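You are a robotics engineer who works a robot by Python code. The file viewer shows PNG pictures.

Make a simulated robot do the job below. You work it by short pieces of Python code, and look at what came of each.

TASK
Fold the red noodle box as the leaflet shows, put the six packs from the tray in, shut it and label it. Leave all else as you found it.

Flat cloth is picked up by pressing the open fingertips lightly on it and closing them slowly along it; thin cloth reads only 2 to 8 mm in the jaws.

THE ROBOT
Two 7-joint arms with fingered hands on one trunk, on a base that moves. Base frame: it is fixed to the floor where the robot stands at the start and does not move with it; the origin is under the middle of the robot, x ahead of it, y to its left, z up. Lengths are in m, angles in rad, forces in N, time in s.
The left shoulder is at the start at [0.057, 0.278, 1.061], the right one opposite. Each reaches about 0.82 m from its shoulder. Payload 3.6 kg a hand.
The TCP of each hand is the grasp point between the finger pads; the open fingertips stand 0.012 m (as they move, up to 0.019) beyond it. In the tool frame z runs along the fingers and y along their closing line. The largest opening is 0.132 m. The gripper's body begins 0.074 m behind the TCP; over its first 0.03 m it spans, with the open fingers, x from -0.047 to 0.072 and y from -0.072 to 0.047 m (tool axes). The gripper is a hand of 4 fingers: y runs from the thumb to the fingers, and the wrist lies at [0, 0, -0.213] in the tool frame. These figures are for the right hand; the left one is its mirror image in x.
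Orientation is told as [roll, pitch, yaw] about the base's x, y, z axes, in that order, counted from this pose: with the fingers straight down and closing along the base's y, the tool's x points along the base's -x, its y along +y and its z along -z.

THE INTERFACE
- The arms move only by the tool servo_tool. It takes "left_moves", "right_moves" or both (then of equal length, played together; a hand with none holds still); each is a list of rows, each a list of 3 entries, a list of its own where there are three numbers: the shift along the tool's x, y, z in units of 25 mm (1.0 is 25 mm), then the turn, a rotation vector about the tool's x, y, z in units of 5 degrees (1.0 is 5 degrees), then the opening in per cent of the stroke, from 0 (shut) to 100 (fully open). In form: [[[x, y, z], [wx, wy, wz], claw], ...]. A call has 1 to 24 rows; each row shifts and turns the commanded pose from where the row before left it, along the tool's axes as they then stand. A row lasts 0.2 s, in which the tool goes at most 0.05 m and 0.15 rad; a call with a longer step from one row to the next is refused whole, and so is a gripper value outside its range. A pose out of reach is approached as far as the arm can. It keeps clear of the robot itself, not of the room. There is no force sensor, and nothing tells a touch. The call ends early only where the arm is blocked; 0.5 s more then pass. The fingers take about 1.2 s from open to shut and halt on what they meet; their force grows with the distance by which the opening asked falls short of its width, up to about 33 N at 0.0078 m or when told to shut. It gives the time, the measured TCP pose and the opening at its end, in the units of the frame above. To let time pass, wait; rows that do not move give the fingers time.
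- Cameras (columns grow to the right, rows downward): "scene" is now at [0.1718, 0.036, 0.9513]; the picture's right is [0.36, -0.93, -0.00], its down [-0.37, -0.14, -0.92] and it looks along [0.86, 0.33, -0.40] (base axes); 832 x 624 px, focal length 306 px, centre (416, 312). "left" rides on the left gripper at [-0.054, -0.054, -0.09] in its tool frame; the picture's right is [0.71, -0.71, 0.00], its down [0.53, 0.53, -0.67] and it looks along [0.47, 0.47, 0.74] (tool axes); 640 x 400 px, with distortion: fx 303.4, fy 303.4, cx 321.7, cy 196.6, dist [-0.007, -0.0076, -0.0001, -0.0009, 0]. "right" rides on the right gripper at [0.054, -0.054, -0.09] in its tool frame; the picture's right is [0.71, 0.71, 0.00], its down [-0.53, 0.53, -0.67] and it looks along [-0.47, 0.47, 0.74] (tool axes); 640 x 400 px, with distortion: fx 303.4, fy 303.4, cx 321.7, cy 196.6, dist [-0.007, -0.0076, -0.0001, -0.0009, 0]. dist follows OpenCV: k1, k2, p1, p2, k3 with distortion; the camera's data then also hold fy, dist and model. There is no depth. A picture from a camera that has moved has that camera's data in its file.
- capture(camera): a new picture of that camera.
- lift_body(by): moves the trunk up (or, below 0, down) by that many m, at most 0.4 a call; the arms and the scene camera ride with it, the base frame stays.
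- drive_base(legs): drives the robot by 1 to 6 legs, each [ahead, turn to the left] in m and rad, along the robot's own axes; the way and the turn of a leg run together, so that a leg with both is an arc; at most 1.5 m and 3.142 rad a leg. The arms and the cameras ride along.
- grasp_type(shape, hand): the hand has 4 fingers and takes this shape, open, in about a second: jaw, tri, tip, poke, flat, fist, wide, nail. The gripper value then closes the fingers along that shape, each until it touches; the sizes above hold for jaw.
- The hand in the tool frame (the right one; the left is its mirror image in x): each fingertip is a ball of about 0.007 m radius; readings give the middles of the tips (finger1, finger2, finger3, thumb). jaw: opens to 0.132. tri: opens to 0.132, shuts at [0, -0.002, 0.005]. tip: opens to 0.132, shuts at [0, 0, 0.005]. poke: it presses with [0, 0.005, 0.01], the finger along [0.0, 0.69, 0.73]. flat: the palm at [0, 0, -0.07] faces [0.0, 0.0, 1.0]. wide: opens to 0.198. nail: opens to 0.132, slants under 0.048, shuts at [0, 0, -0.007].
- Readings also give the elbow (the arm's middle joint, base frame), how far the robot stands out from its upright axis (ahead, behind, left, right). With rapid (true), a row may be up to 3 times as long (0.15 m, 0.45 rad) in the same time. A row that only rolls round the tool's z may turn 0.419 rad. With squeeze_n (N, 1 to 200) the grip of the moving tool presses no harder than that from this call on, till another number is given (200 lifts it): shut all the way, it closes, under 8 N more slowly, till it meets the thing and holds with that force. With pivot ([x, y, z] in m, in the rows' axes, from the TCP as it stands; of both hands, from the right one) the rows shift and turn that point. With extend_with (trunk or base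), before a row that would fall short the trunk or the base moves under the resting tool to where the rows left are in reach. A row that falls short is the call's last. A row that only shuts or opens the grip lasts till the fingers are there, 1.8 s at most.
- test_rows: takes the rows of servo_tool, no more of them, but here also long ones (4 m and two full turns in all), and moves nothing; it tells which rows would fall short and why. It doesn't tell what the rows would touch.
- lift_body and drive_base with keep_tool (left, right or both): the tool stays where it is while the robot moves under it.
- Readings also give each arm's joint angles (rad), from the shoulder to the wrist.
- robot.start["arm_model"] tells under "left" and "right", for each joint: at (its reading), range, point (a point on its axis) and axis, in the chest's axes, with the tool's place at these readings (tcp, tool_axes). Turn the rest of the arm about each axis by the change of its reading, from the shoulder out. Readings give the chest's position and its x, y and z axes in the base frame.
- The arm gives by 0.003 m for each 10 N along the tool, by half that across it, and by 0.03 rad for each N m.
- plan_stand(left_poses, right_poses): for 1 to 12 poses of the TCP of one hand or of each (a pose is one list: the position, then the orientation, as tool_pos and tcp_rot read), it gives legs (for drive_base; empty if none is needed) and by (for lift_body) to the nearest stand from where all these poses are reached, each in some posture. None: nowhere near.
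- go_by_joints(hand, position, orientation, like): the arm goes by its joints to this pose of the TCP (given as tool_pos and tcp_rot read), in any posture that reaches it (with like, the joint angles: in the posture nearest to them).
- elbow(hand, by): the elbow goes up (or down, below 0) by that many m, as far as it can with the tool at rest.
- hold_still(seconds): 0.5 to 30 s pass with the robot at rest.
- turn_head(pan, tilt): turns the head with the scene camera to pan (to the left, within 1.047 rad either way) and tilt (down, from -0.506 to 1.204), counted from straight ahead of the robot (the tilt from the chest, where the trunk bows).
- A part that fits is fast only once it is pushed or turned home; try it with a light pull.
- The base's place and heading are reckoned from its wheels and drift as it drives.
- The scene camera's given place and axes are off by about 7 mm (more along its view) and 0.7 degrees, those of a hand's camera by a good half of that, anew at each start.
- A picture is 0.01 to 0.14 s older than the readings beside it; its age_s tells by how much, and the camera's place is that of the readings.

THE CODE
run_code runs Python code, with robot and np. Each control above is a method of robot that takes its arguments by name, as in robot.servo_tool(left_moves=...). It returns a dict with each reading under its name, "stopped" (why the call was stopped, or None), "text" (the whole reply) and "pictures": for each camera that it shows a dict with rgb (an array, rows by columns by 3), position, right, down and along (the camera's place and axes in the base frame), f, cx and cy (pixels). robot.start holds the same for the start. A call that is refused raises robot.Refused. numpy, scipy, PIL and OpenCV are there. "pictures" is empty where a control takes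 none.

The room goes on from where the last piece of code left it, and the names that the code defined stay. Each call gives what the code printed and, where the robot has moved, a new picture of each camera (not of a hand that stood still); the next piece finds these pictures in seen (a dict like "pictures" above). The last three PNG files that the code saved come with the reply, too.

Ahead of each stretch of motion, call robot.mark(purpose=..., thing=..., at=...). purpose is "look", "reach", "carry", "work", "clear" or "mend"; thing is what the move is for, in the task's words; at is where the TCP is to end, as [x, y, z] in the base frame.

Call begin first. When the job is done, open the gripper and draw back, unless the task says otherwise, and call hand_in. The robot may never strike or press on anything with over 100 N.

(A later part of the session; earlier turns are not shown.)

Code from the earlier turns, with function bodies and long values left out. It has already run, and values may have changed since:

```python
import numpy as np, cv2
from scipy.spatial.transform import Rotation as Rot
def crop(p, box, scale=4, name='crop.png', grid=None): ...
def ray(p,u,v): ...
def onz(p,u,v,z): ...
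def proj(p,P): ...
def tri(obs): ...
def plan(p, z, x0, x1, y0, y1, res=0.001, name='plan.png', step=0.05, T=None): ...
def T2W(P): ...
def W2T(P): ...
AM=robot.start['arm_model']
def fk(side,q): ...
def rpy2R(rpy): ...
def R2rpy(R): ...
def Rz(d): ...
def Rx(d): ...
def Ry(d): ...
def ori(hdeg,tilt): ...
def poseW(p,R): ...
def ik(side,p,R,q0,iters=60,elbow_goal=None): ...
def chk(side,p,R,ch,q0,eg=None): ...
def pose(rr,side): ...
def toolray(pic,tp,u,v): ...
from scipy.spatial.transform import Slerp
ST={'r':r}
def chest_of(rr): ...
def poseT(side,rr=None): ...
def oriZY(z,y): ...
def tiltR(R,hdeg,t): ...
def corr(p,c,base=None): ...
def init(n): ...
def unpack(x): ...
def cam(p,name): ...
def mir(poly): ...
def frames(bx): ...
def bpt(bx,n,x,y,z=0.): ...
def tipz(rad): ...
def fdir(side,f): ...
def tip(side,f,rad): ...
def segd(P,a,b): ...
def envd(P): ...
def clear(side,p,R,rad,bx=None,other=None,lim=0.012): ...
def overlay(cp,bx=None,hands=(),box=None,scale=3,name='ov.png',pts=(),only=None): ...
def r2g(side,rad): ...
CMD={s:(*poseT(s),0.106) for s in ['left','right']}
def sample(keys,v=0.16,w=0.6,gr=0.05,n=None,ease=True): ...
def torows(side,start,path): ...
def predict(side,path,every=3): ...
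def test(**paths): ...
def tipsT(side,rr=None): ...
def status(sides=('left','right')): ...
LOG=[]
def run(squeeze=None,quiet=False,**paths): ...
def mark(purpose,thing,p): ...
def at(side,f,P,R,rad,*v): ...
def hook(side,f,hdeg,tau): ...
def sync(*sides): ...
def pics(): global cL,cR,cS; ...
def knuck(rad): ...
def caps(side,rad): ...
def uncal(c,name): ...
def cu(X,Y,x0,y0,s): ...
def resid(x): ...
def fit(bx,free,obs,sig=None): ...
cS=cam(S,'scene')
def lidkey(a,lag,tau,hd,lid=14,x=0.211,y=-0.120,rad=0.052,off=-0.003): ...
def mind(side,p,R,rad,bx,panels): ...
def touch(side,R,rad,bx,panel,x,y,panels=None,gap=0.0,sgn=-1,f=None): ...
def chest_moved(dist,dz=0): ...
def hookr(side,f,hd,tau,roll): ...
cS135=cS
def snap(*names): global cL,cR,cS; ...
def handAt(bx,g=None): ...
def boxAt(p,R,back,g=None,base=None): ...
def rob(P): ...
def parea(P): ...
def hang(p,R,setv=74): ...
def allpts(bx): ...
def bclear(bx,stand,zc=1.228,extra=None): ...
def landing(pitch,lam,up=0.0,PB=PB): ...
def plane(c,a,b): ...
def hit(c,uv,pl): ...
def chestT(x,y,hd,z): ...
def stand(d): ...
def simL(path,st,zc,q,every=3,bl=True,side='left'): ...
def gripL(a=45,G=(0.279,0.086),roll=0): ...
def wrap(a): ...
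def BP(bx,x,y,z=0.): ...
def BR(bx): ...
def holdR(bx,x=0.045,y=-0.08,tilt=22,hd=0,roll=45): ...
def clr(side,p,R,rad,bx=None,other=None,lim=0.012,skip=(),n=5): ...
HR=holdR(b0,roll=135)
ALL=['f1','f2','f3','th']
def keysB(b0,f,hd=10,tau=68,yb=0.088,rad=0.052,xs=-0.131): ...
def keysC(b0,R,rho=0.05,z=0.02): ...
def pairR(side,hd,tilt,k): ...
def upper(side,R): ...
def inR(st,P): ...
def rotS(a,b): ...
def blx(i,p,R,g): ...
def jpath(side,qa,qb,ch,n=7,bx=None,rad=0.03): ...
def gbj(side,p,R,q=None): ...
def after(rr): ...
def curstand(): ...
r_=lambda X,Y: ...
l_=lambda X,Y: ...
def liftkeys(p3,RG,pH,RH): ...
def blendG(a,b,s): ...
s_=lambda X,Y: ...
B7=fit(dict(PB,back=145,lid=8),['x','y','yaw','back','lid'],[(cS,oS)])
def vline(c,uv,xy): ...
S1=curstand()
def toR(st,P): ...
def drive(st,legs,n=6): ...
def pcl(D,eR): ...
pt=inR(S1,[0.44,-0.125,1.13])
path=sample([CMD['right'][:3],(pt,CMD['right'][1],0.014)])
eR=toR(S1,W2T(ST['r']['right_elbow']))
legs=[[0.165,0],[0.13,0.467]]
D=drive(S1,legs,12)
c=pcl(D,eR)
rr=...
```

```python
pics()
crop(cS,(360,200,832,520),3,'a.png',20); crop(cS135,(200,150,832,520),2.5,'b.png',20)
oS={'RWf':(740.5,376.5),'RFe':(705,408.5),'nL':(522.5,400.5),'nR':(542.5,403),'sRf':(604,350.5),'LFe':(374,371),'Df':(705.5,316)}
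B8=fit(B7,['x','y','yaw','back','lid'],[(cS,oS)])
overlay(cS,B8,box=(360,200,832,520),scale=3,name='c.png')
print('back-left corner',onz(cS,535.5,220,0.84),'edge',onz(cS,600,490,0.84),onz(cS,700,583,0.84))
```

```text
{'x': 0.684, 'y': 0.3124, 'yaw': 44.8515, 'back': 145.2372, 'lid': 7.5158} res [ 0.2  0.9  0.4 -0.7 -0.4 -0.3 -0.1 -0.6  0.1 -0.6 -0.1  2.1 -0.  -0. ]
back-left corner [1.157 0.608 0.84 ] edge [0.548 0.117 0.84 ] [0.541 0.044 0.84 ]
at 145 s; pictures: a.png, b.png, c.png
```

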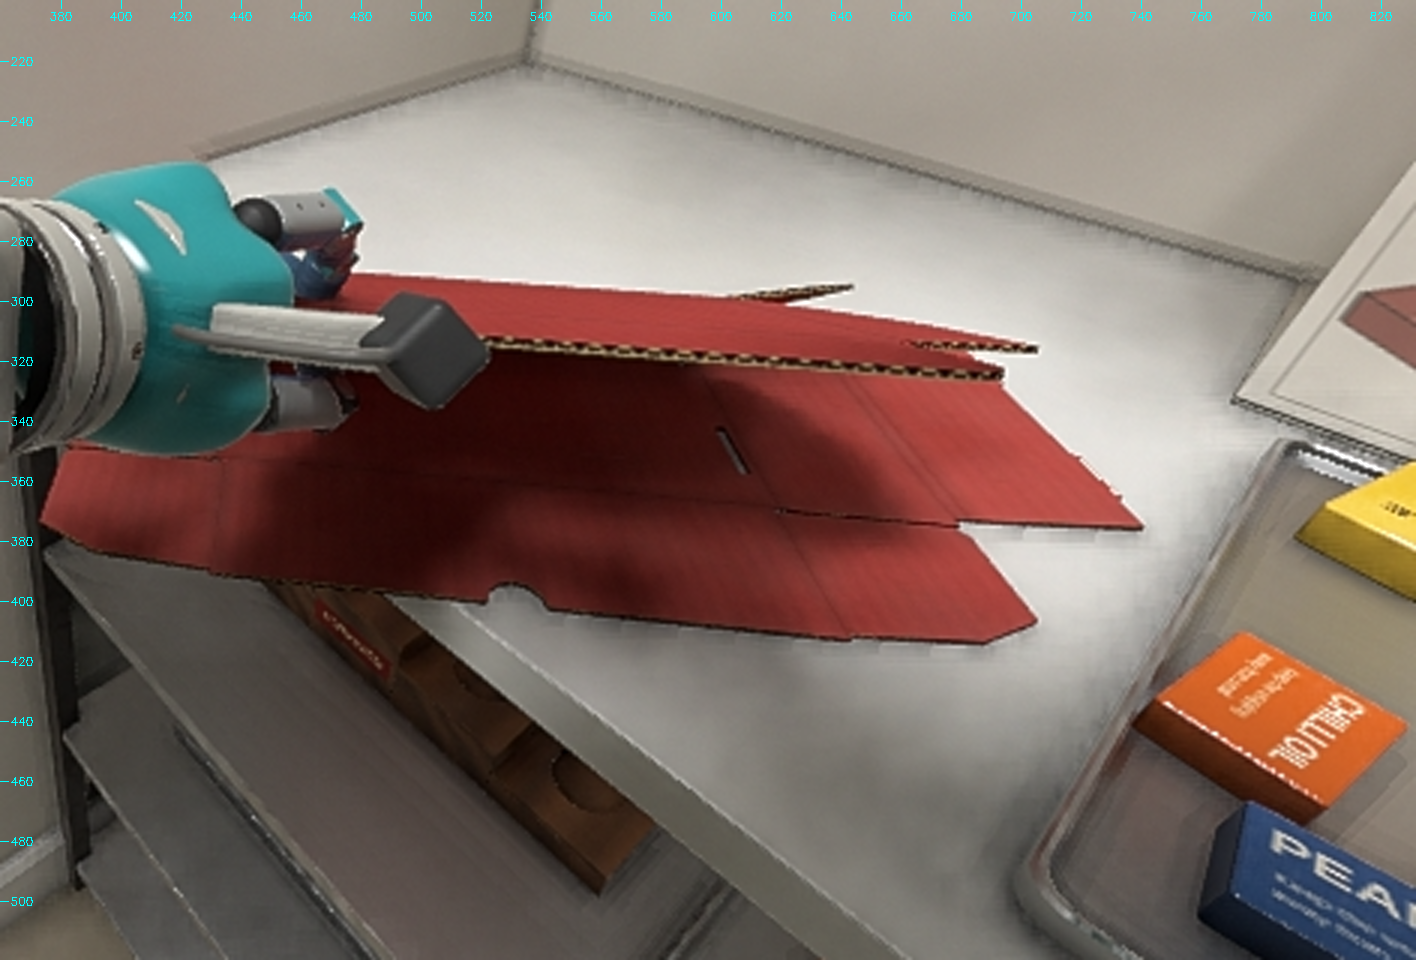

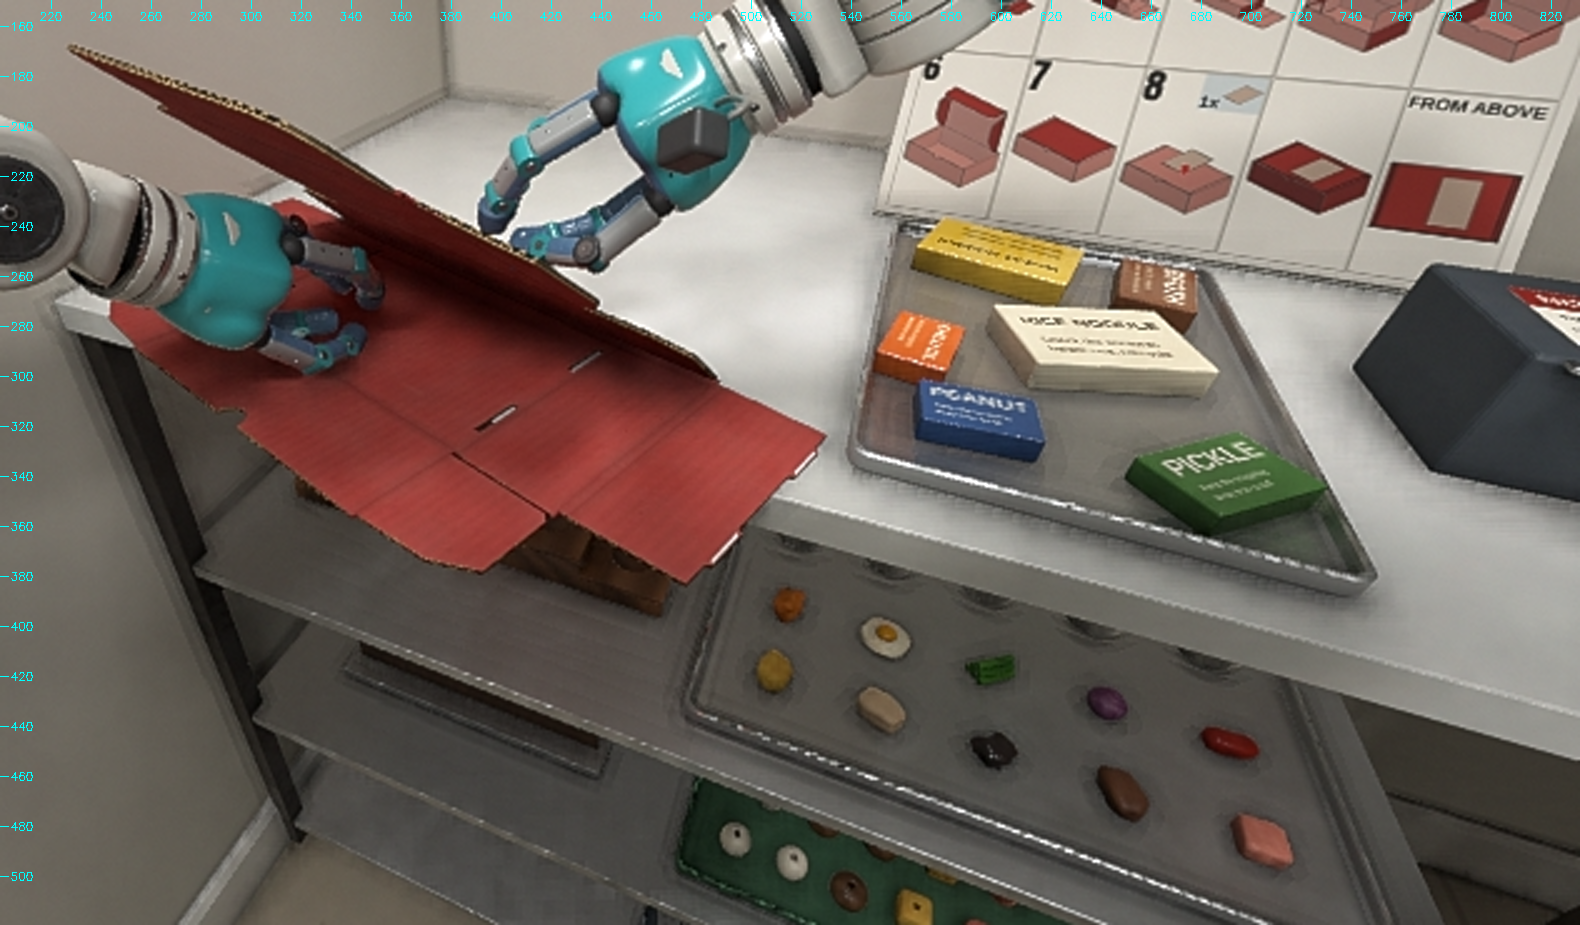

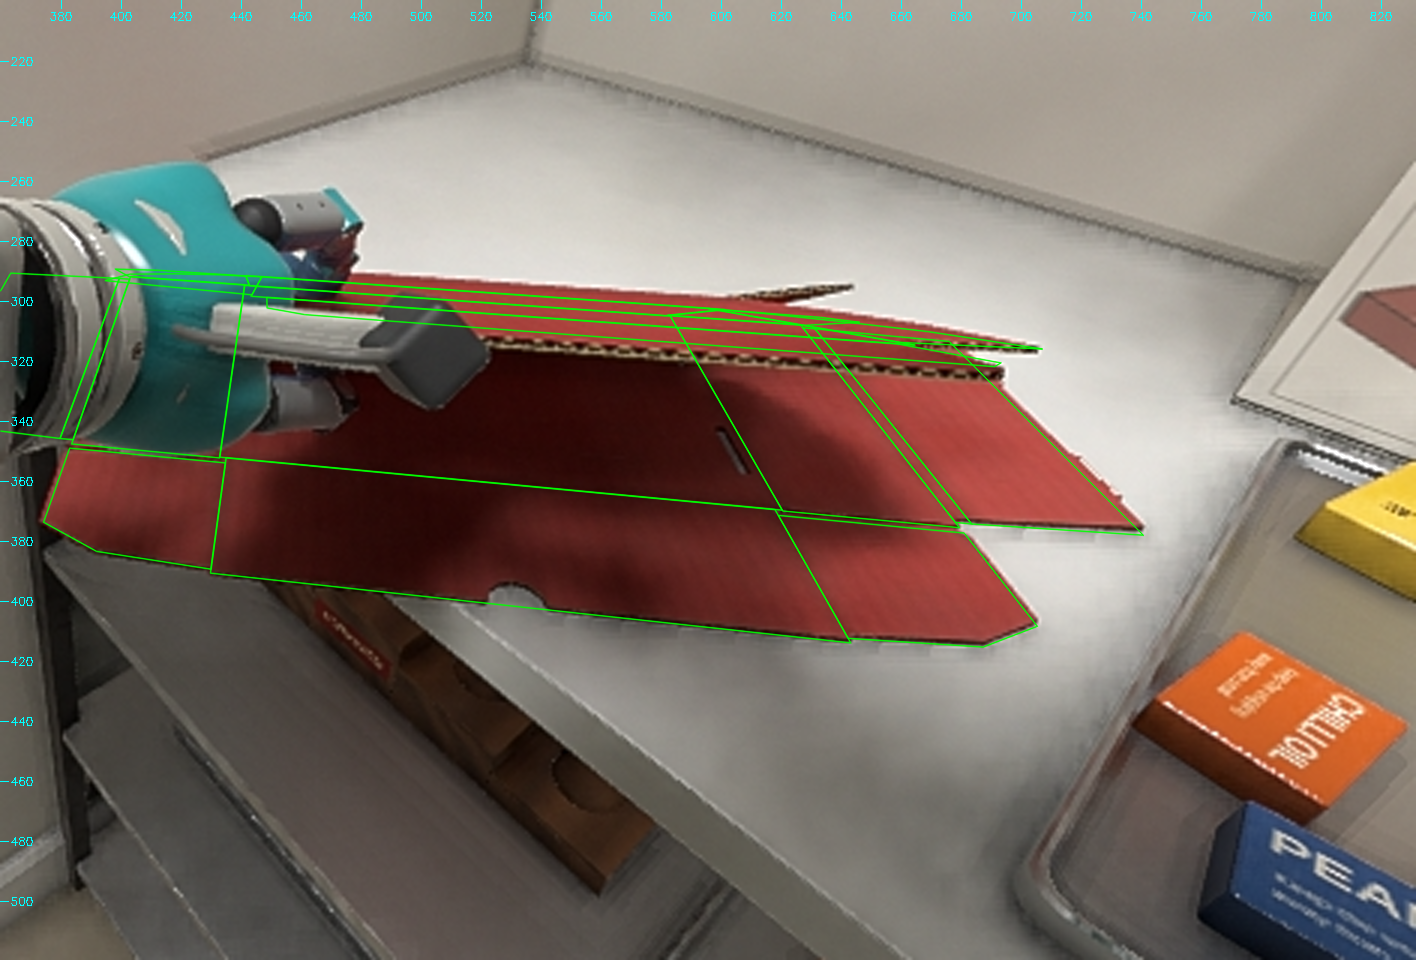

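```python
a_=lambda X,Y: cu(X,Y,360,200,3); b_=lambda X,Y: cu(X,Y,200,150,2.5)
for nm,A,B,z in [('orange far-left',(1241,632),(901,311),0.864),('orange far-right',(1406,723),(965,318),0.864),('peanut far-left',(1250,802),(918,380),0.866),('leaflet',(1231,402),(873,213),0.842)]:
    print(nm,onz(cS,*a_(*A),z),onz(cS135,*b_(*B),z))
print('edge now',onz(cS,*a_(432,600),0.84),onz(cS,*a_(900,955),0.84),'then',onz(cS135,*b_(780,499),0.84),onz(cS135,*b_(1500,692),0.84))
BX=dict(x=B8['x'],y=B8['y'],yaw=B8['yaw']); p,R=CMD['left'][:2]
Rl,tl=frames(dict(BX,back=136,lid=22))['lid']; G8=(Rl.T@(p-tl),Rl.T@R); print(G8)
G9=blendG(G8,(np.array([*G8[0][:2],0]),gripL(a=29.5,roll=90)[1]),1.0)
K=[CMD['left'][:3]]+[(*handAt(dict(BX,back=b,lid=l),blendG(G8,G9,s)),0.007) for b,l,s in [(122,17,0.4),(103,13,0.8),(85,10,1)]]
pathA=sample(K,v=0.15); q=simL(pathA,curstand(),1.2317,np.array(ST['r']['left_joint angles']),2,bl=lambda i,p,R,g: clr('left',p,R,0.011,None,('right',*CMD['right'][:3])))
for b,l in [(130,20),(122,17),(112,15),(103,13),(85,10)]: print(clr('right',*CMD['right'][:3],dict(BX,back=b,lid=l),lim=0.08))
```

```text
orange far-left [0.745 0.05  0.864] [0.743 0.054 0.864]
orange far-right [0.739 0.012 0.864] [0.749 0.017 0.864]
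peanut far-left [0.664 0.036 0.866] [0.66  0.042 0.866]
leaflet [0.963 0.077 0.842] [0.962 0.083 0.842]
edge now [0.559 0.232 0.84 ] [0.564 0.077 0.84 ] then [0.562 0.096 0.84 ] [ 0.565 -0.181  0.84 ]
(array([0.286, 0.092, 0.   ]), array([[-0.284, -0.405, -0.869],
       [ 0.59 ,  0.64 , -0.491],
       [ 0.756, -0.653,  0.057]]))
0 [0.55  0.309 0.952] [ 0.68  0.71 -1.23  2.18 -0.23 -1.19  2.42] m4 0.34 e0.000 d0.33 [0.17 0.48 1.05] 
2 [0.57  0.329 0.989] [ 0.85  0.78 -1.11  2.17  0.26 -1.18  2.36] m4 0.34 e0.000 d0.33 [0.19 0.51 1.1 ] 
4 [0.597 0.356 1.02 ] [ 1.02  0.83 -1.03  2.    0.76 -1.1   2.24] m4 0.51 e0.000 d0.37 [0.21 0.52 1.15] 
6 [0.629 0.387 1.039] [ 1.15  0.81 -1.    1.7   1.21 -1.09  1.98] m4 0.82 e0.000 d0.44 [0.24 0.52 1.18] 
8 [0.66  0.418 1.049] [ 1.26  0.69 -0.97  1.27  1.54 -1.21  1.69] m6 0.80 e0.000 d0.52 [0.28 0.5  1.2 ] 
9 [0.669 0.427 1.05 ] [ 1.29  0.64 -0.96  1.12  1.6  -1.26  1.61] m6 0.75 e0.000 d0.54 [0.3  0.49 1.2 ] 


f3t/tuck:69
at 145 s; pictures: none, as the robot has not moved
```

```python
mark('work','red noodle box: back wall up',pathA[-1][0])
run(left=pathA)
```

```text
left p [0.669 0.428 1.05 ] dev mm [-0.2  1.4  0.4] rot dev deg [0.2  0.06 0.47] open 0.0221 elbow [0.296 0.493 1.195] q [ 1.27  0.64 -0.9   1.15  1.55 -1.3   1.64]
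at 148 s; pictures: scene, left
```

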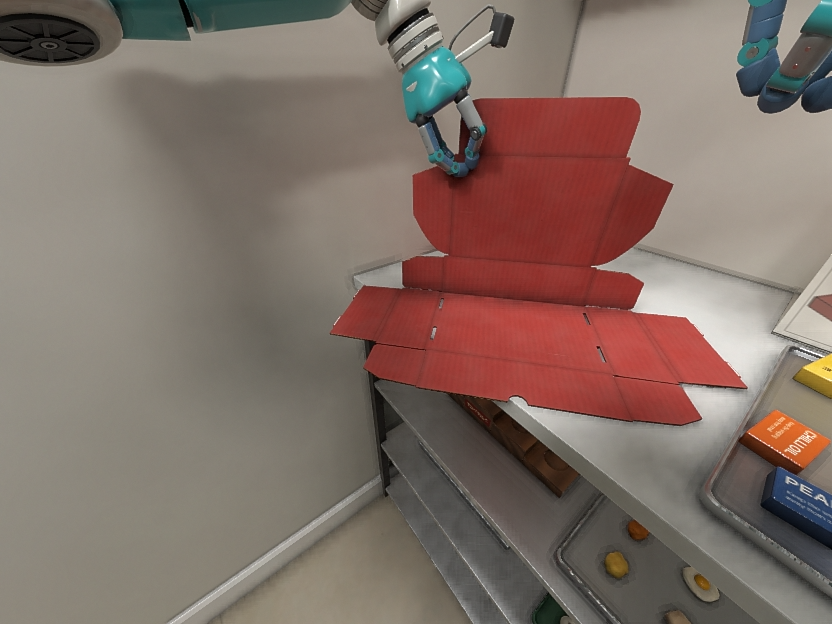

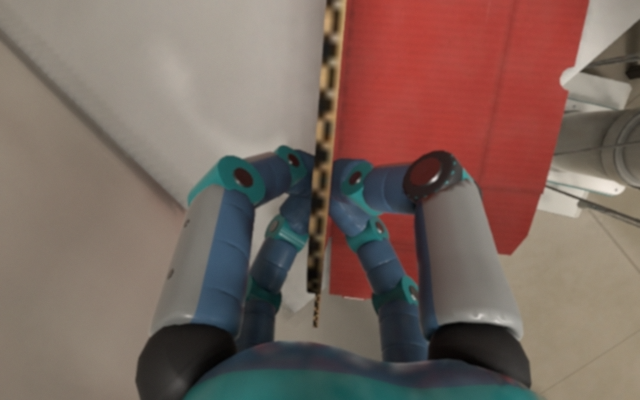

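```python
pics()
oS={'RWf':(747.5,388.5),'RWb':(686,317.5),'RFe':(701.5,420.5),'nL':(507.5,401),'nR':(529,404.5),'sRf':(601.5,354.5),'sRb':(587,319.5),'sLf':(434.5,333),'sLb':(441.5,303),'LFe':(363.5,368),'LWf':(330.5,333.5),'LWb':(362,286.5),'Df':(673,184),'DLf':(413,174.5),'RBe':(644,282.5),'V':(592,265.5),'VL':(447,255.5),'lTR':(630.5,158)}
B9=fit(dict(BX,back=85,lid=10),['x','y','yaw','back','lid','dz','pitch','roll'],[(cS,oS)])
B9=fit(dict(BX,back=85,lid=10),['x','y','yaw','back','lid'],[(cS,oS)])
overlay(cS,B9,box=(320,80,780,440),scale=3,name='a.png')
```

```text
{'x': 0.6747, 'y': 0.3124, 'yaw': 40.9026, 'back': 85.6566, 'lid': 7.1896, 'dz': 0.0022, 'pitch': -0.7692, 'roll': -0.4385} res [-0.3  0.4 -0.5  0.6  1.  -1.5  0.3  0.6 -0.6  0.3 -0.1 -0.5 -0.4 -0.9 -1.   0.2 -0.1  0.2 -0.  -0.  -0.5  0.2  1.8 -0.7 -0.4 -0.4  0.2  0.8  0.6 -0.3 -0.4  0.8  1.5 -0.4  0.6 -0.2]
{'x': 0.6759, 'y': 0.3125, 'yaw': 40.9864, 'back': 86.0583, 'lid': 6.0428} res [-1.9  1.6 -2.1  2.9  0.4 -1.1  1.1  0.2  0.2  0.  -0.3  0.5 -0.8  0.7 -0.4  0.4  0.3  1.   0.8 -0.8  0.1 -0.4  2.3 -0.2 -1.9  2.6  2.2  1.6 -0.3  2.1 -0.6  2.8  2.2  0.8 -0.2  2.7]
at 148 s; pictures: a.png
```

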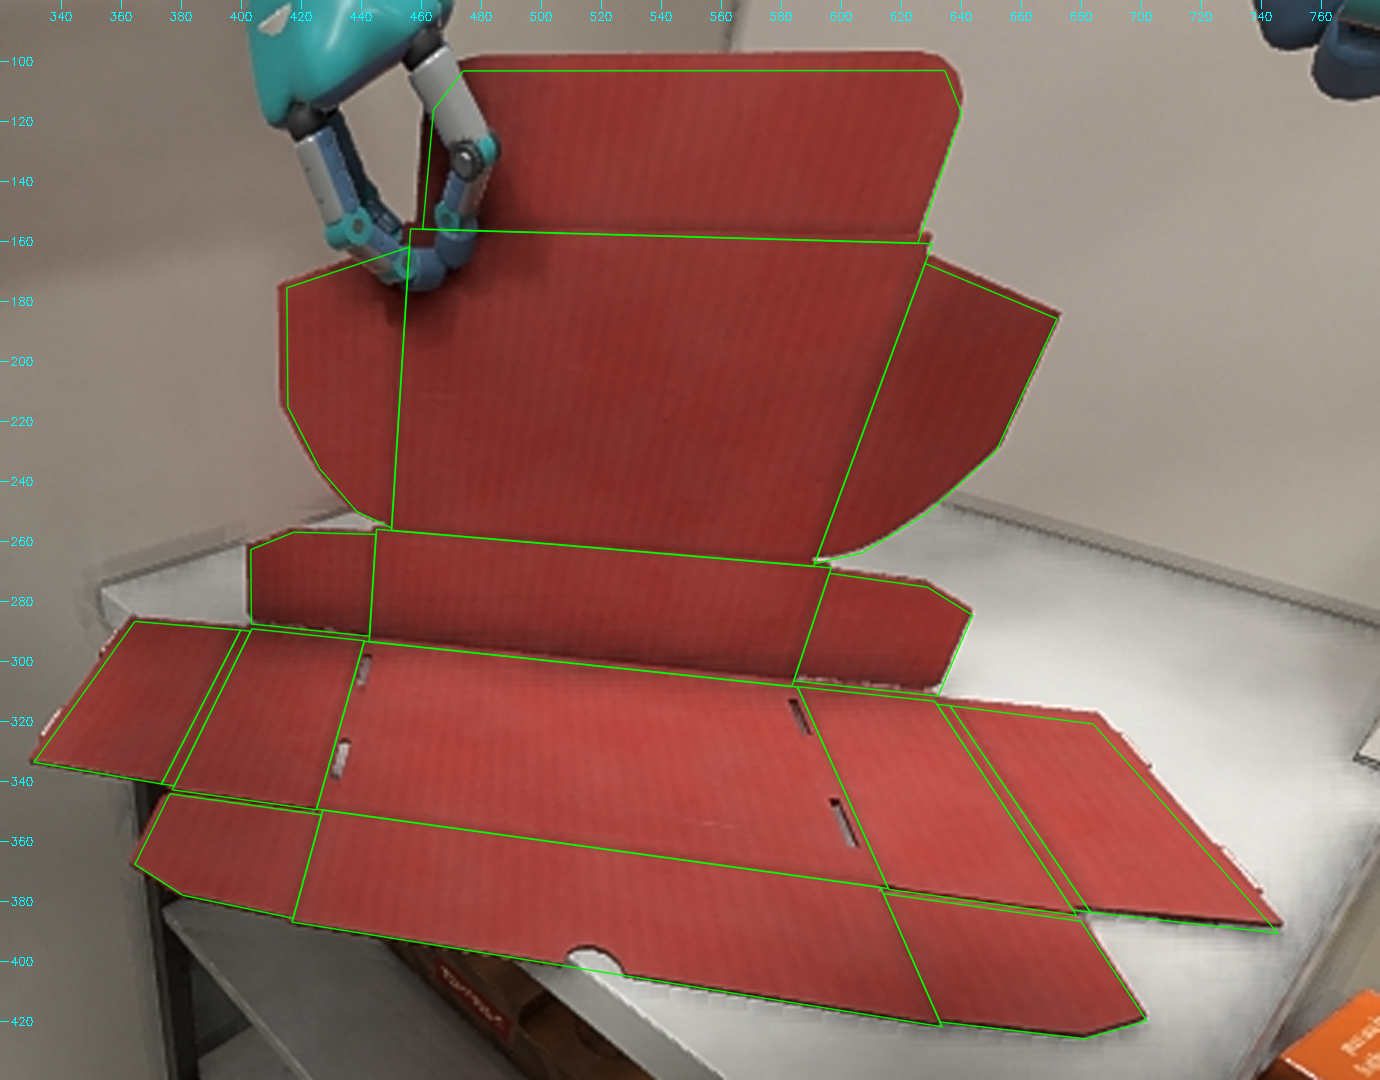

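```python
BX=dict(x=0.675,y=0.3124,yaw=40.95); bN=dict(BX,back=86,lid=7); bR=dict(BX,back=66,lid=5)
Rh=tiltR(ori(BX['yaw']+135,0),BX['yaw'],20)
def lowtips(side,R,rad,P,zt):
    "pose with the mean of the tips over P and the lowest tip's centre at height zt"
    p=at(side,ALL,P,R,rad)[0]; p[2]+=zt-min((p+R@tip(side,f,rad))[2] for f in ALL); return (p,R,rad)
HOLD=lowtips('right',Rh,0.014,BP(BX,0.035,-0.072),0.8505-0.0025); print(HOLD[0],clr('right',*HOLD,dict(bN,front=135),skip=('base','table'),lim=0.03))
Kr=[CMD['right'][:3],(HOLD[0]-0.12*Rh[:,2]+[-0.005,-0.01,0],Rh,0.014),(HOLD[0]+[0,0,0.02],Rh,0.014),(*HOLD,0.04)]
pathR=sample(Kr,v=0.16); print(len(pathR))
simL(pathR,curstand(),1.2317,np.array(ST['r']['right_joint angles']),3,side='right',bl=lambda i,p,R,g: clr('right',p,R,g,bN,('left',*CMD['left'][:3]),lim=0.03))
p,R=CMD['left'][:2]; Rk=hook('left','f3',6,68); HK=at('left','f3',BP(BX,-0.130,0.085,-0.019),Rk,0.052); PRE=(HK[0]+[-0.05,-0.012,0.0],Rk,0.052)
sl=Slerp([0,1],Rot.from_matrix([R,Rk]))
Kl=[(p,R,0.028),(p+BR(BX)@[0.012,0.03,0.08],R,0.03),(p+BR(BX)@[-0.07,0.045,0.09],sl(0.25).as_matrix(),0.035),(PRE[0]+[0.0,0.04,0.11],sl(0.9).as_matrix(),0.05),PRE]
pathL=sample(Kl,v=0.18); print(len(pathL))
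simL(pathL,curstand(),1.2317,np.array(ST['r']['left_joint angles']),1,bl=lambda i,p,R,g: clr('left',p,R,g,bN if i<3 else bR,('right',*HOLD),lim=0.02))
print(test(left=pathL),test(right=pathR))
```

```text
[0.747 0.28  0.856] f2p/front:9 f1p/efR:16 f3p/back:19 f1t/oR:21 thp/ebR:22
14
0 [0.653 0.158 1.118] [ 2.09  0.84 -1.83  1.98 -1.5   1.    2.12] m4 0.53 e0.000 d0.38 [ 0.66 -0.16  1.43] 
3 [0.681 0.202 1.048] [ 1.95  0.66 -1.88  1.75 -1.58  0.92  2.12] m3 0.68 e0.000 d0.43 [ 0.67 -0.1   1.38] 
6 [0.71  0.241 0.973] [ 1.78  0.48 -1.92  1.45 -1.59  0.87  2.04] m3 0.65 e0.000 d0.49 [ 0.67 -0.06  1.32] 
9 [0.745 0.277 0.888] [ 1.57  0.26 -1.91  1.   -1.55  0.81  1.8 ] m3 0.65 e0.000 d0.56 [ 0.65 -0.02  1.23] thp/lid:23 thp/dR:23 tht/back:25 f2t/base:29
12 [0.747 0.28  0.857] [ 1.5   0.2  -1.92  0.88 -1.55  0.79  1.74] m2 0.60 e0.000 d0.57 [ 0.64 -0.01  1.2 ] f2t/base:-2 f1t/table:-0 f3p/back:19 f1t/oR:22 thp/ebR:22
13 [0.747 0.28  0.856] [ 1.49  0.2  -1.92  0.87 -1.55  0.79  1.74] m2 0.60 e0.000 d0.57 [ 0.64 -0.01  1.2 ] f2t/base:-2 f1t/table:-1 f3p/back:19 f1t/oR:21 thp/ebR:22
16
0 [0.669 0.439 1.072] [ 1.3   0.63 -0.89  1.08  1.58 -1.33  1.59] m6 0.68 e0.000 d0.54 [0.3  0.49 1.21] tht/tuck:4 f3t/lid:7 f3t/dL:7
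1 [0.666 0.452 1.106] [ 1.36  0.66 -0.87  1.04  1.61 -1.39  1.56] m6 0.62 e0.000 d0.55 [0.3  0.49 1.23] tht/tuck:-3
2 [0.66  0.457 1.129] [ 1.38  0.68 -0.85  1.04  1.63 -1.43  1.57] m6 0.58 e0.000 d0.55 [0.3  0.49 1.24] tht/tuck:8 wristb/wall:46
3 [0.641 0.45  1.135] [ 1.32  0.78 -0.83  1.28  1.6  -1.36  1.69] m6 0.65 e0.000 d0.52 [0.27 0.51 1.23] 
4 [0.606 0.428 1.139] [ 1.23  0.91 -0.81  1.6   1.54 -1.28  1.88] m6 0.73 e0.000 d0.46 [0.22 0.53 1.23] 
5 [0.579 0.41  1.139] [ 1.17  1.   -0.79  1.84  1.45 -1.2   2.04] m4 0.68 e0.000 d0.41 [0.19 0.54 1.22] 
6 [0.557 0.394 1.128] [ 1.09  1.07 -0.79  2.03  1.3  -1.13  2.19] m4 0.48 e0.000 d0.37 [0.17 0.55 1.21] 
7 [0.535 0.378 1.106] [ 0.99  1.11 -0.8   2.21  1.1  -1.07  2.34] m4 0.30 e0.000 d0.32 [0.14 0.55 1.2 ] 
8 [0.516 0.362 1.077] [ 0.86  1.11 -0.83  2.35  0.82 -1.05  2.49] m4 0.16 e0.000 d0.29 [0.12 0.55 1.17] 
9 [0.5   0.347 1.044] [ 0.72  1.07 -0.88  2.43  0.51 -1.05  2.59] m4 0.08 e0.000 d0.26 [0.11 0.54 1.13] 
10 [0.489 0.333 1.01 ] [ 0.56  0.99 -0.93  2.46  0.2  -1.06  2.63] m4 0.06 e0.000 d0.26 [0.09 0.52 1.09] 
11 [0.486 0.32  0.98 ] [ 0.43  0.9  -0.99  2.42 -0.08 -1.03  2.65] m4 0.09 e0.000 d0.27 [0.08 0.5  1.05] 
12 [0.486 0.307 0.95 ] [ 0.35  0.83 -1.03  2.35 -0.23 -0.98  2.66] m4 0.16 e0.000 d0.29 [0.07 0.47 1.03] 
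13 [0.486 0.296 0.918] [ 0.28  0.76 -1.06  2.26 -0.37 -0.92  2.68] m4 0.25 e0.000 d0.31 [0.06 0.45 1.  ] 
14 [0.486 0.286 0.889] [ 0.22  0.7  -1.08  2.17 -0.5  -0.85  2.72] m7 0.28 e0.000 d0.33 [0.05 0.43 0.99] f3t/front:18
15 [0.486 0.281 0.872] [ 0.18  0.67 -1.08  2.11 -0.58 -0.81  2.75] m7 0.25 e0.000 d0.35 [0.05 0.42 0.98] f2t/efL:19
every row is in reach
left fingertips at the last pose, as now bent (base frame): [[0.54, 0.166, 0.878], [0.539, 0.174, 0.871], [0.535, 0.166, 0.863], [0.535, 0.159, 0.872]] every row is in reach
right fingertips at the last pose, as now bent (base frame): [[0.79, 0.094, 0.848], [0.781, 0.11, 0.848], [0.797, 0.118, 0.854], [0.806, 0.101, 0.855]]
at 148 s; pictures: scene
```

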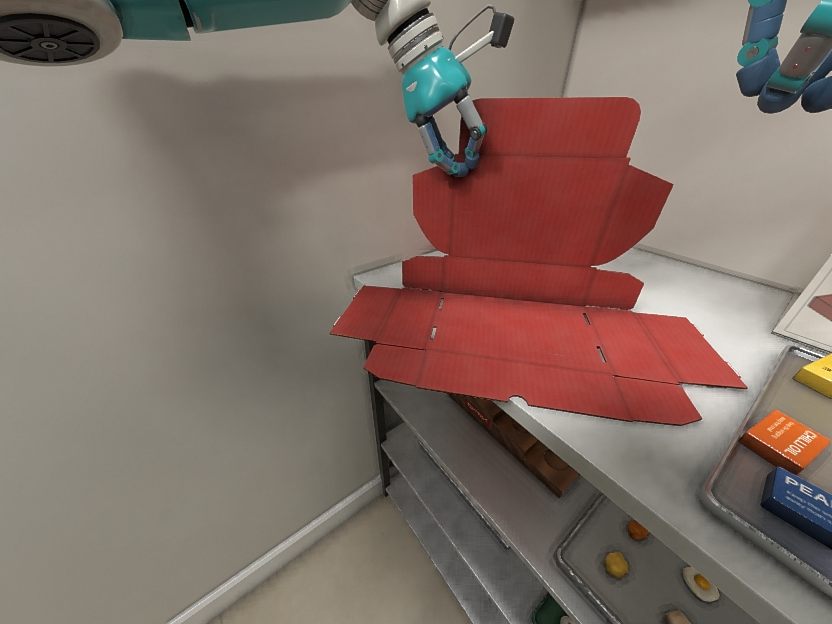

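```python
def track(side,path,q=None,st=None):
    ch=chest_of(ST['r']) if st is None else chestT(*st); q=np.array(ST['r'][side+'_joint angles']) if q is None else q; rng=np.array(AM[side]['range']); E=[];M=[];Er=[];Q=[]
    for p,R,g in path:
        q,e,el,d=chk(side,p,R,ch,q); E.append(el); M.append(np.minimum(q-rng[:,0],rng[:,1]-q)); Er.append(e); Q.append(q)
    E=np.array(E); M=np.array(M); i,j=np.unravel_index(M.argmin(),M.shape)
    print(side,'rows',len(path),'elbow y %.3f..%.3f'%(E[:,1].min(),E[:,1].max()),'z min %.2f'%E[:,2].min(),'margin %.2f (joint %d row %d)'%(M.min(),j+1,i),'err %.4f'%max(Er),'q end',q.round(2),'max dq %.2f'%(np.abs(np.diff(Q,axis=0)).max() if len(Q)>1 else 0)); return q
def show(side,path,bx,other=None,lim=0.012,skip=(),every=1):
    for i,(p,R,g) in enumerate(path):
        if i%every: continue
        s=clr(side,p,R,g,bx(i) if callable(bx) else bx,other,lim,skip)
        if s: print(' ',i,p,s)
Kl=[(p,R,0.028),(p+BR(BX)@[0.012,0.012,0.085],R,0.03),(p+BR(BX)@[-0.045,0.03,0.075],R,0.03),(np.array([0.605,0.40,1.02]),sl(0.3).as_matrix(),0.035),(np.array([0.53,0.325,0.945]),sl(0.75).as_matrix(),0.045),(PRE[0]+[-0.004,0,0.035],sl(0.97).as_matrix(),0.052),PRE]
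pathL=sample(Kl,v=0.18); track('left',pathL); show('left',pathL,lambda i: bN if i<3 else bR,('right',*HOLD),0.02)
q0=np.array(ST['r']['left_joint angles']); el=W2T(ST['r']['left_elbow'])
for dz in (-0.04,-0.07):
    q1,e,el2,d=chk('left',p,R,chest_of(ST['r']),q0,el+[0,-0.02,dz]); print(q1,el2); track('left',pathL,q1)
```

```text
left rows 15 elbow y 0.407..0.532 z min 0.97 margin 0.23 (joint 4 row 12) err 0.0002 q end [ 0.13  0.64 -1.03  2.12 -0.56 -0.78  2.67] max dq 0.31
  0 [0.67  0.435 1.078] tht/tuck:5 f3t/lid:7 f3t/dL:11
  1 [0.67  0.442 1.117] tht/tuck:-1
  2 [0.67  0.444 1.135] tht/tuck:13
  14 [0.486 0.281 0.872] f2t/efL:19
[ 1.195  0.565 -0.725  1.141  1.404 -1.393  1.618] [0.301 0.481 1.172]
left rows 15 elbow y 0.366..0.518 z min 0.95 margin 0.24 (joint 4 row 12) err 0.0002 q end [-0.01  0.54 -0.88  2.12 -0.47 -0.69  2.44] max dq 0.29
[ 1.159  0.519 -0.62   1.139  1.314 -1.454  1.604] [0.305 0.473 1.159]
left rows 15 elbow y 0.340..0.507 z min 0.94 margin 0.24 (joint 4 row 12) err 0.0002 q end [-0.08  0.48 -0.8   2.11 -0.4  -0.65  2.29] max dq 0.27
at 148 s; pictures: none, as the robot has not moved
```

```python
best=None
for k3,s3,k4,s4 in [([0.605,0.37,1.02],0.3,[0.53,0.31,0.945],0.75),([0.615,0.36,1.03],0.2,[0.54,0.305,0.94],0.65),([0.62,0.37,1.01],0.15,[0.545,0.305,0.935],0.6)]:
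    Kl=[(p,R,0.028),(p+BR(BX)@[0.012,0.008,0.085],R,0.03),(p+BR(BX)@[-0.04,0.01,0.075],R,0.03),(np.array(k3),sl(s3).as_matrix(),0.035),(np.array(k4),sl(s4).as_matrix(),0.045),(PRE[0]+[-0.004,0,0.035],sl(0.95).as_matrix(),0.052),PRE]
    pathL=sample(Kl,v=0.18); track('left',pathL); show('left',pathL,lambda i: bN if i<3 else bR,('right',*HOLD),0.02)
mark('reach','red noodle box: hold its floor down',HOLD[0])
run(right=pathR); print(tipsT('right'))
```

```text
left rows 15 elbow y 0.420..0.527 z min 0.98 margin 0.23 (joint 4 row 12) err 0.0002 q end [ 0.17  0.67 -1.09  2.12 -0.58 -0.81  2.74] max dq 0.31
  0 [0.671 0.434 1.078] tht/tuck:5 f3t/lid:7 f3t/dL:10
  1 [0.673 0.44  1.117] tht/tuck:-1
  2 [0.673 0.441 1.135] f3t/tuck:11
  14 [0.486 0.281 0.872] f2t/efL:19
left rows 15 elbow y 0.424..0.521 z min 0.98 margin 0.23 (joint 4 row 12) err 0.0002 q end [ 0.19  0.68 -1.11  2.12 -0.59 -0.83  2.77] max dq 0.32
  0 [0.671 0.434 1.078] tht/tuck:5 f3t/lid:7 f3t/dL:11
  1 [0.673 0.44  1.117] tht/tuck:-1
  2 [0.673 0.441 1.135] f3t/tuck:11
  14 [0.486 0.281 0.872] f2t/efL:19
left rows 16 elbow y 0.421..0.518 z min 0.98 margin 0.23 (joint 4 row 13) err 0.0002 q end [ 0.18  0.67 -1.09  2.12 -0.59 -0.82  2.75] max dq 0.30
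  0 [0.671 0.434 1.078] tht/tuck:5 f3t/lid:7 f3t/dL:10
  1 [0.673 0.44  1.116] tht/tuck:-1
  2 [0.673 0.441 1.135] f3t/tuck:11
  15 [0.486 0.281 0.872] f2t/efL:19
right p [0.748 0.279 0.859] dev mm [ 1.  -1.2  3.1] rot dev deg [-0.08 -0.17  0.38] open 0.014 elbow [ 0.647 -0.014  1.203] q [ 1.5   0.23 -1.9   0.93 -1.59  0.8   1.78]
[[0.748 0.268 0.851]
 [0.737 0.281 0.851]
 [0.75  0.292 0.858]
 [0.764 0.278 0.858]]
at 151 s; pictures: scene, right
```

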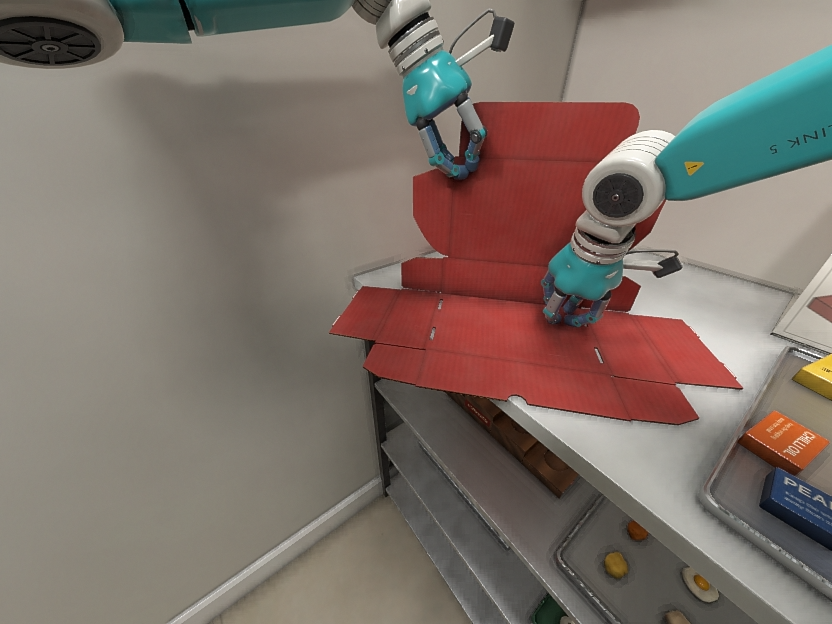

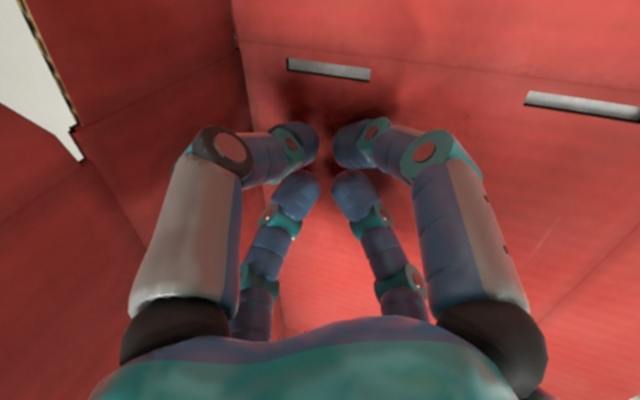

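```python
mark('reach','red noodle box: front wall',PRE[0])
run(left=[(p,R,0.018),(p,R,0.028)]+pathL); print(tipsT('left'))
```

```text
left p [0.486 0.282 0.871] dev mm [-0.3  1.  -0.8] rot dev deg [ 0.09 -0.06 -0.09] open 0.0891 elbow [0.033 0.394 0.965] q [ 0.08  0.61 -0.98  2.12 -0.53 -0.75  2.6 ]
[[0.509 0.284 0.917]
 [0.486 0.334 0.869]
 [0.472 0.281 0.821]
 [0.495 0.23  0.869]]
at 156 s; pictures: scene, left
```

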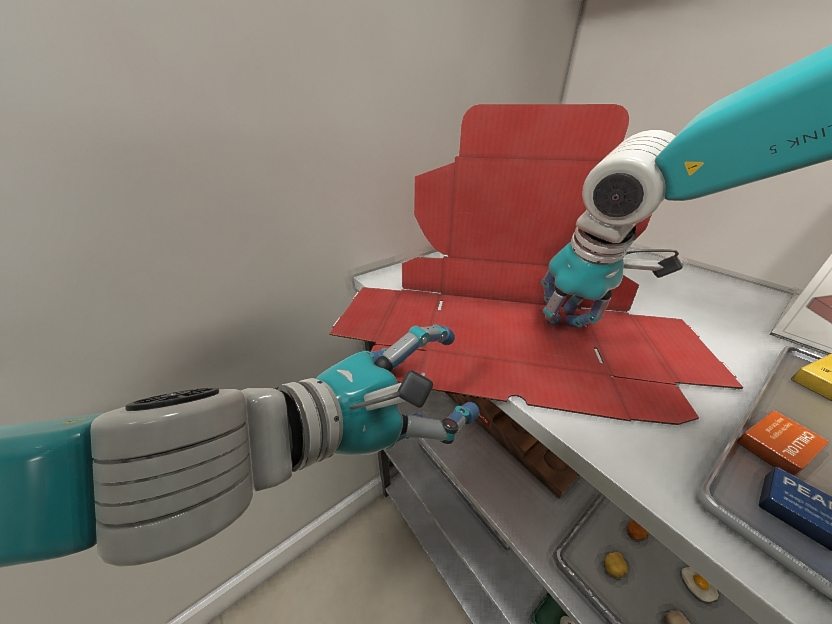

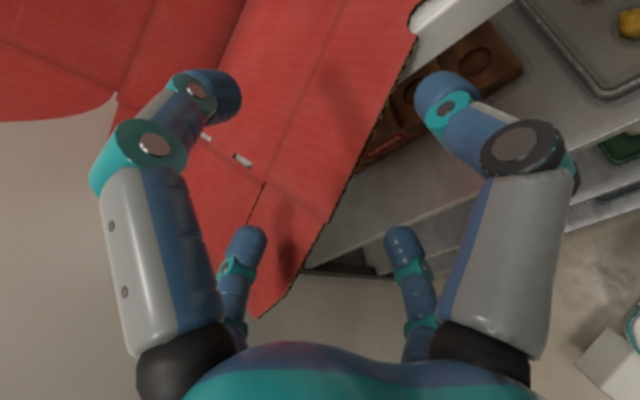

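```python
pics(); crop(cS,(320,80,780,440),3,'b.png',20)
oS={'RWf':(742.5,388.5),'RWb':(681.5,320.5),'RFe':(698,419.5),'nL':(507,400.5),'nR':(528,404),'sRf':(599,354.5),'sLb':(440,305),'LWf':(331,333.5),'LWb':(361.5,288),'DLf':(415,176.5),'RBe':(639,284.5),'VL':(446.5,256.5),'LBe':(402.5,263.5),'lTL':(456,157)}
oL={'fTL':(329,222),'nL':(417,36),'LFe':(257,318),'sLf':(242,160),'bFL':(264,183),'VL':(117,95)}
B10=fit(dict(BX,back=75,lid=5),['x','y','yaw','back','lid'],[(cS,oS),(cL,oL)])
overlay(cS,B10,box=(320,80,780,440),scale=3,name='a.png'); overlay(cL,B10,scale=2,name='c.png',hands=[('left',*poseT('left'),0.052)])
```

```text
{'x': 0.6753, 'y': 0.3153, 'yaw': 41.1339, 'back': 83.6264, 'lid': 5.746} res [-1.8  0.7 -1.1 -0.2 -0.7 -1.3 -0.7  0.1 -1.4 -0.1 -0.8  0.2  0.4 -0.7 -1.3 -0.1  1.7 -1.3 -0.1 -0.1  0.9 -0.2  1.3 -0.2 -0.6 -0.7 -1.  -0.7 -0.2  0.2  0.8  0.6  1.8 -1.6  2.9  0.4  3.1 -1.1  4.4
 -1.4]
at 156 s; pictures: b.png, a.png, c.png
```

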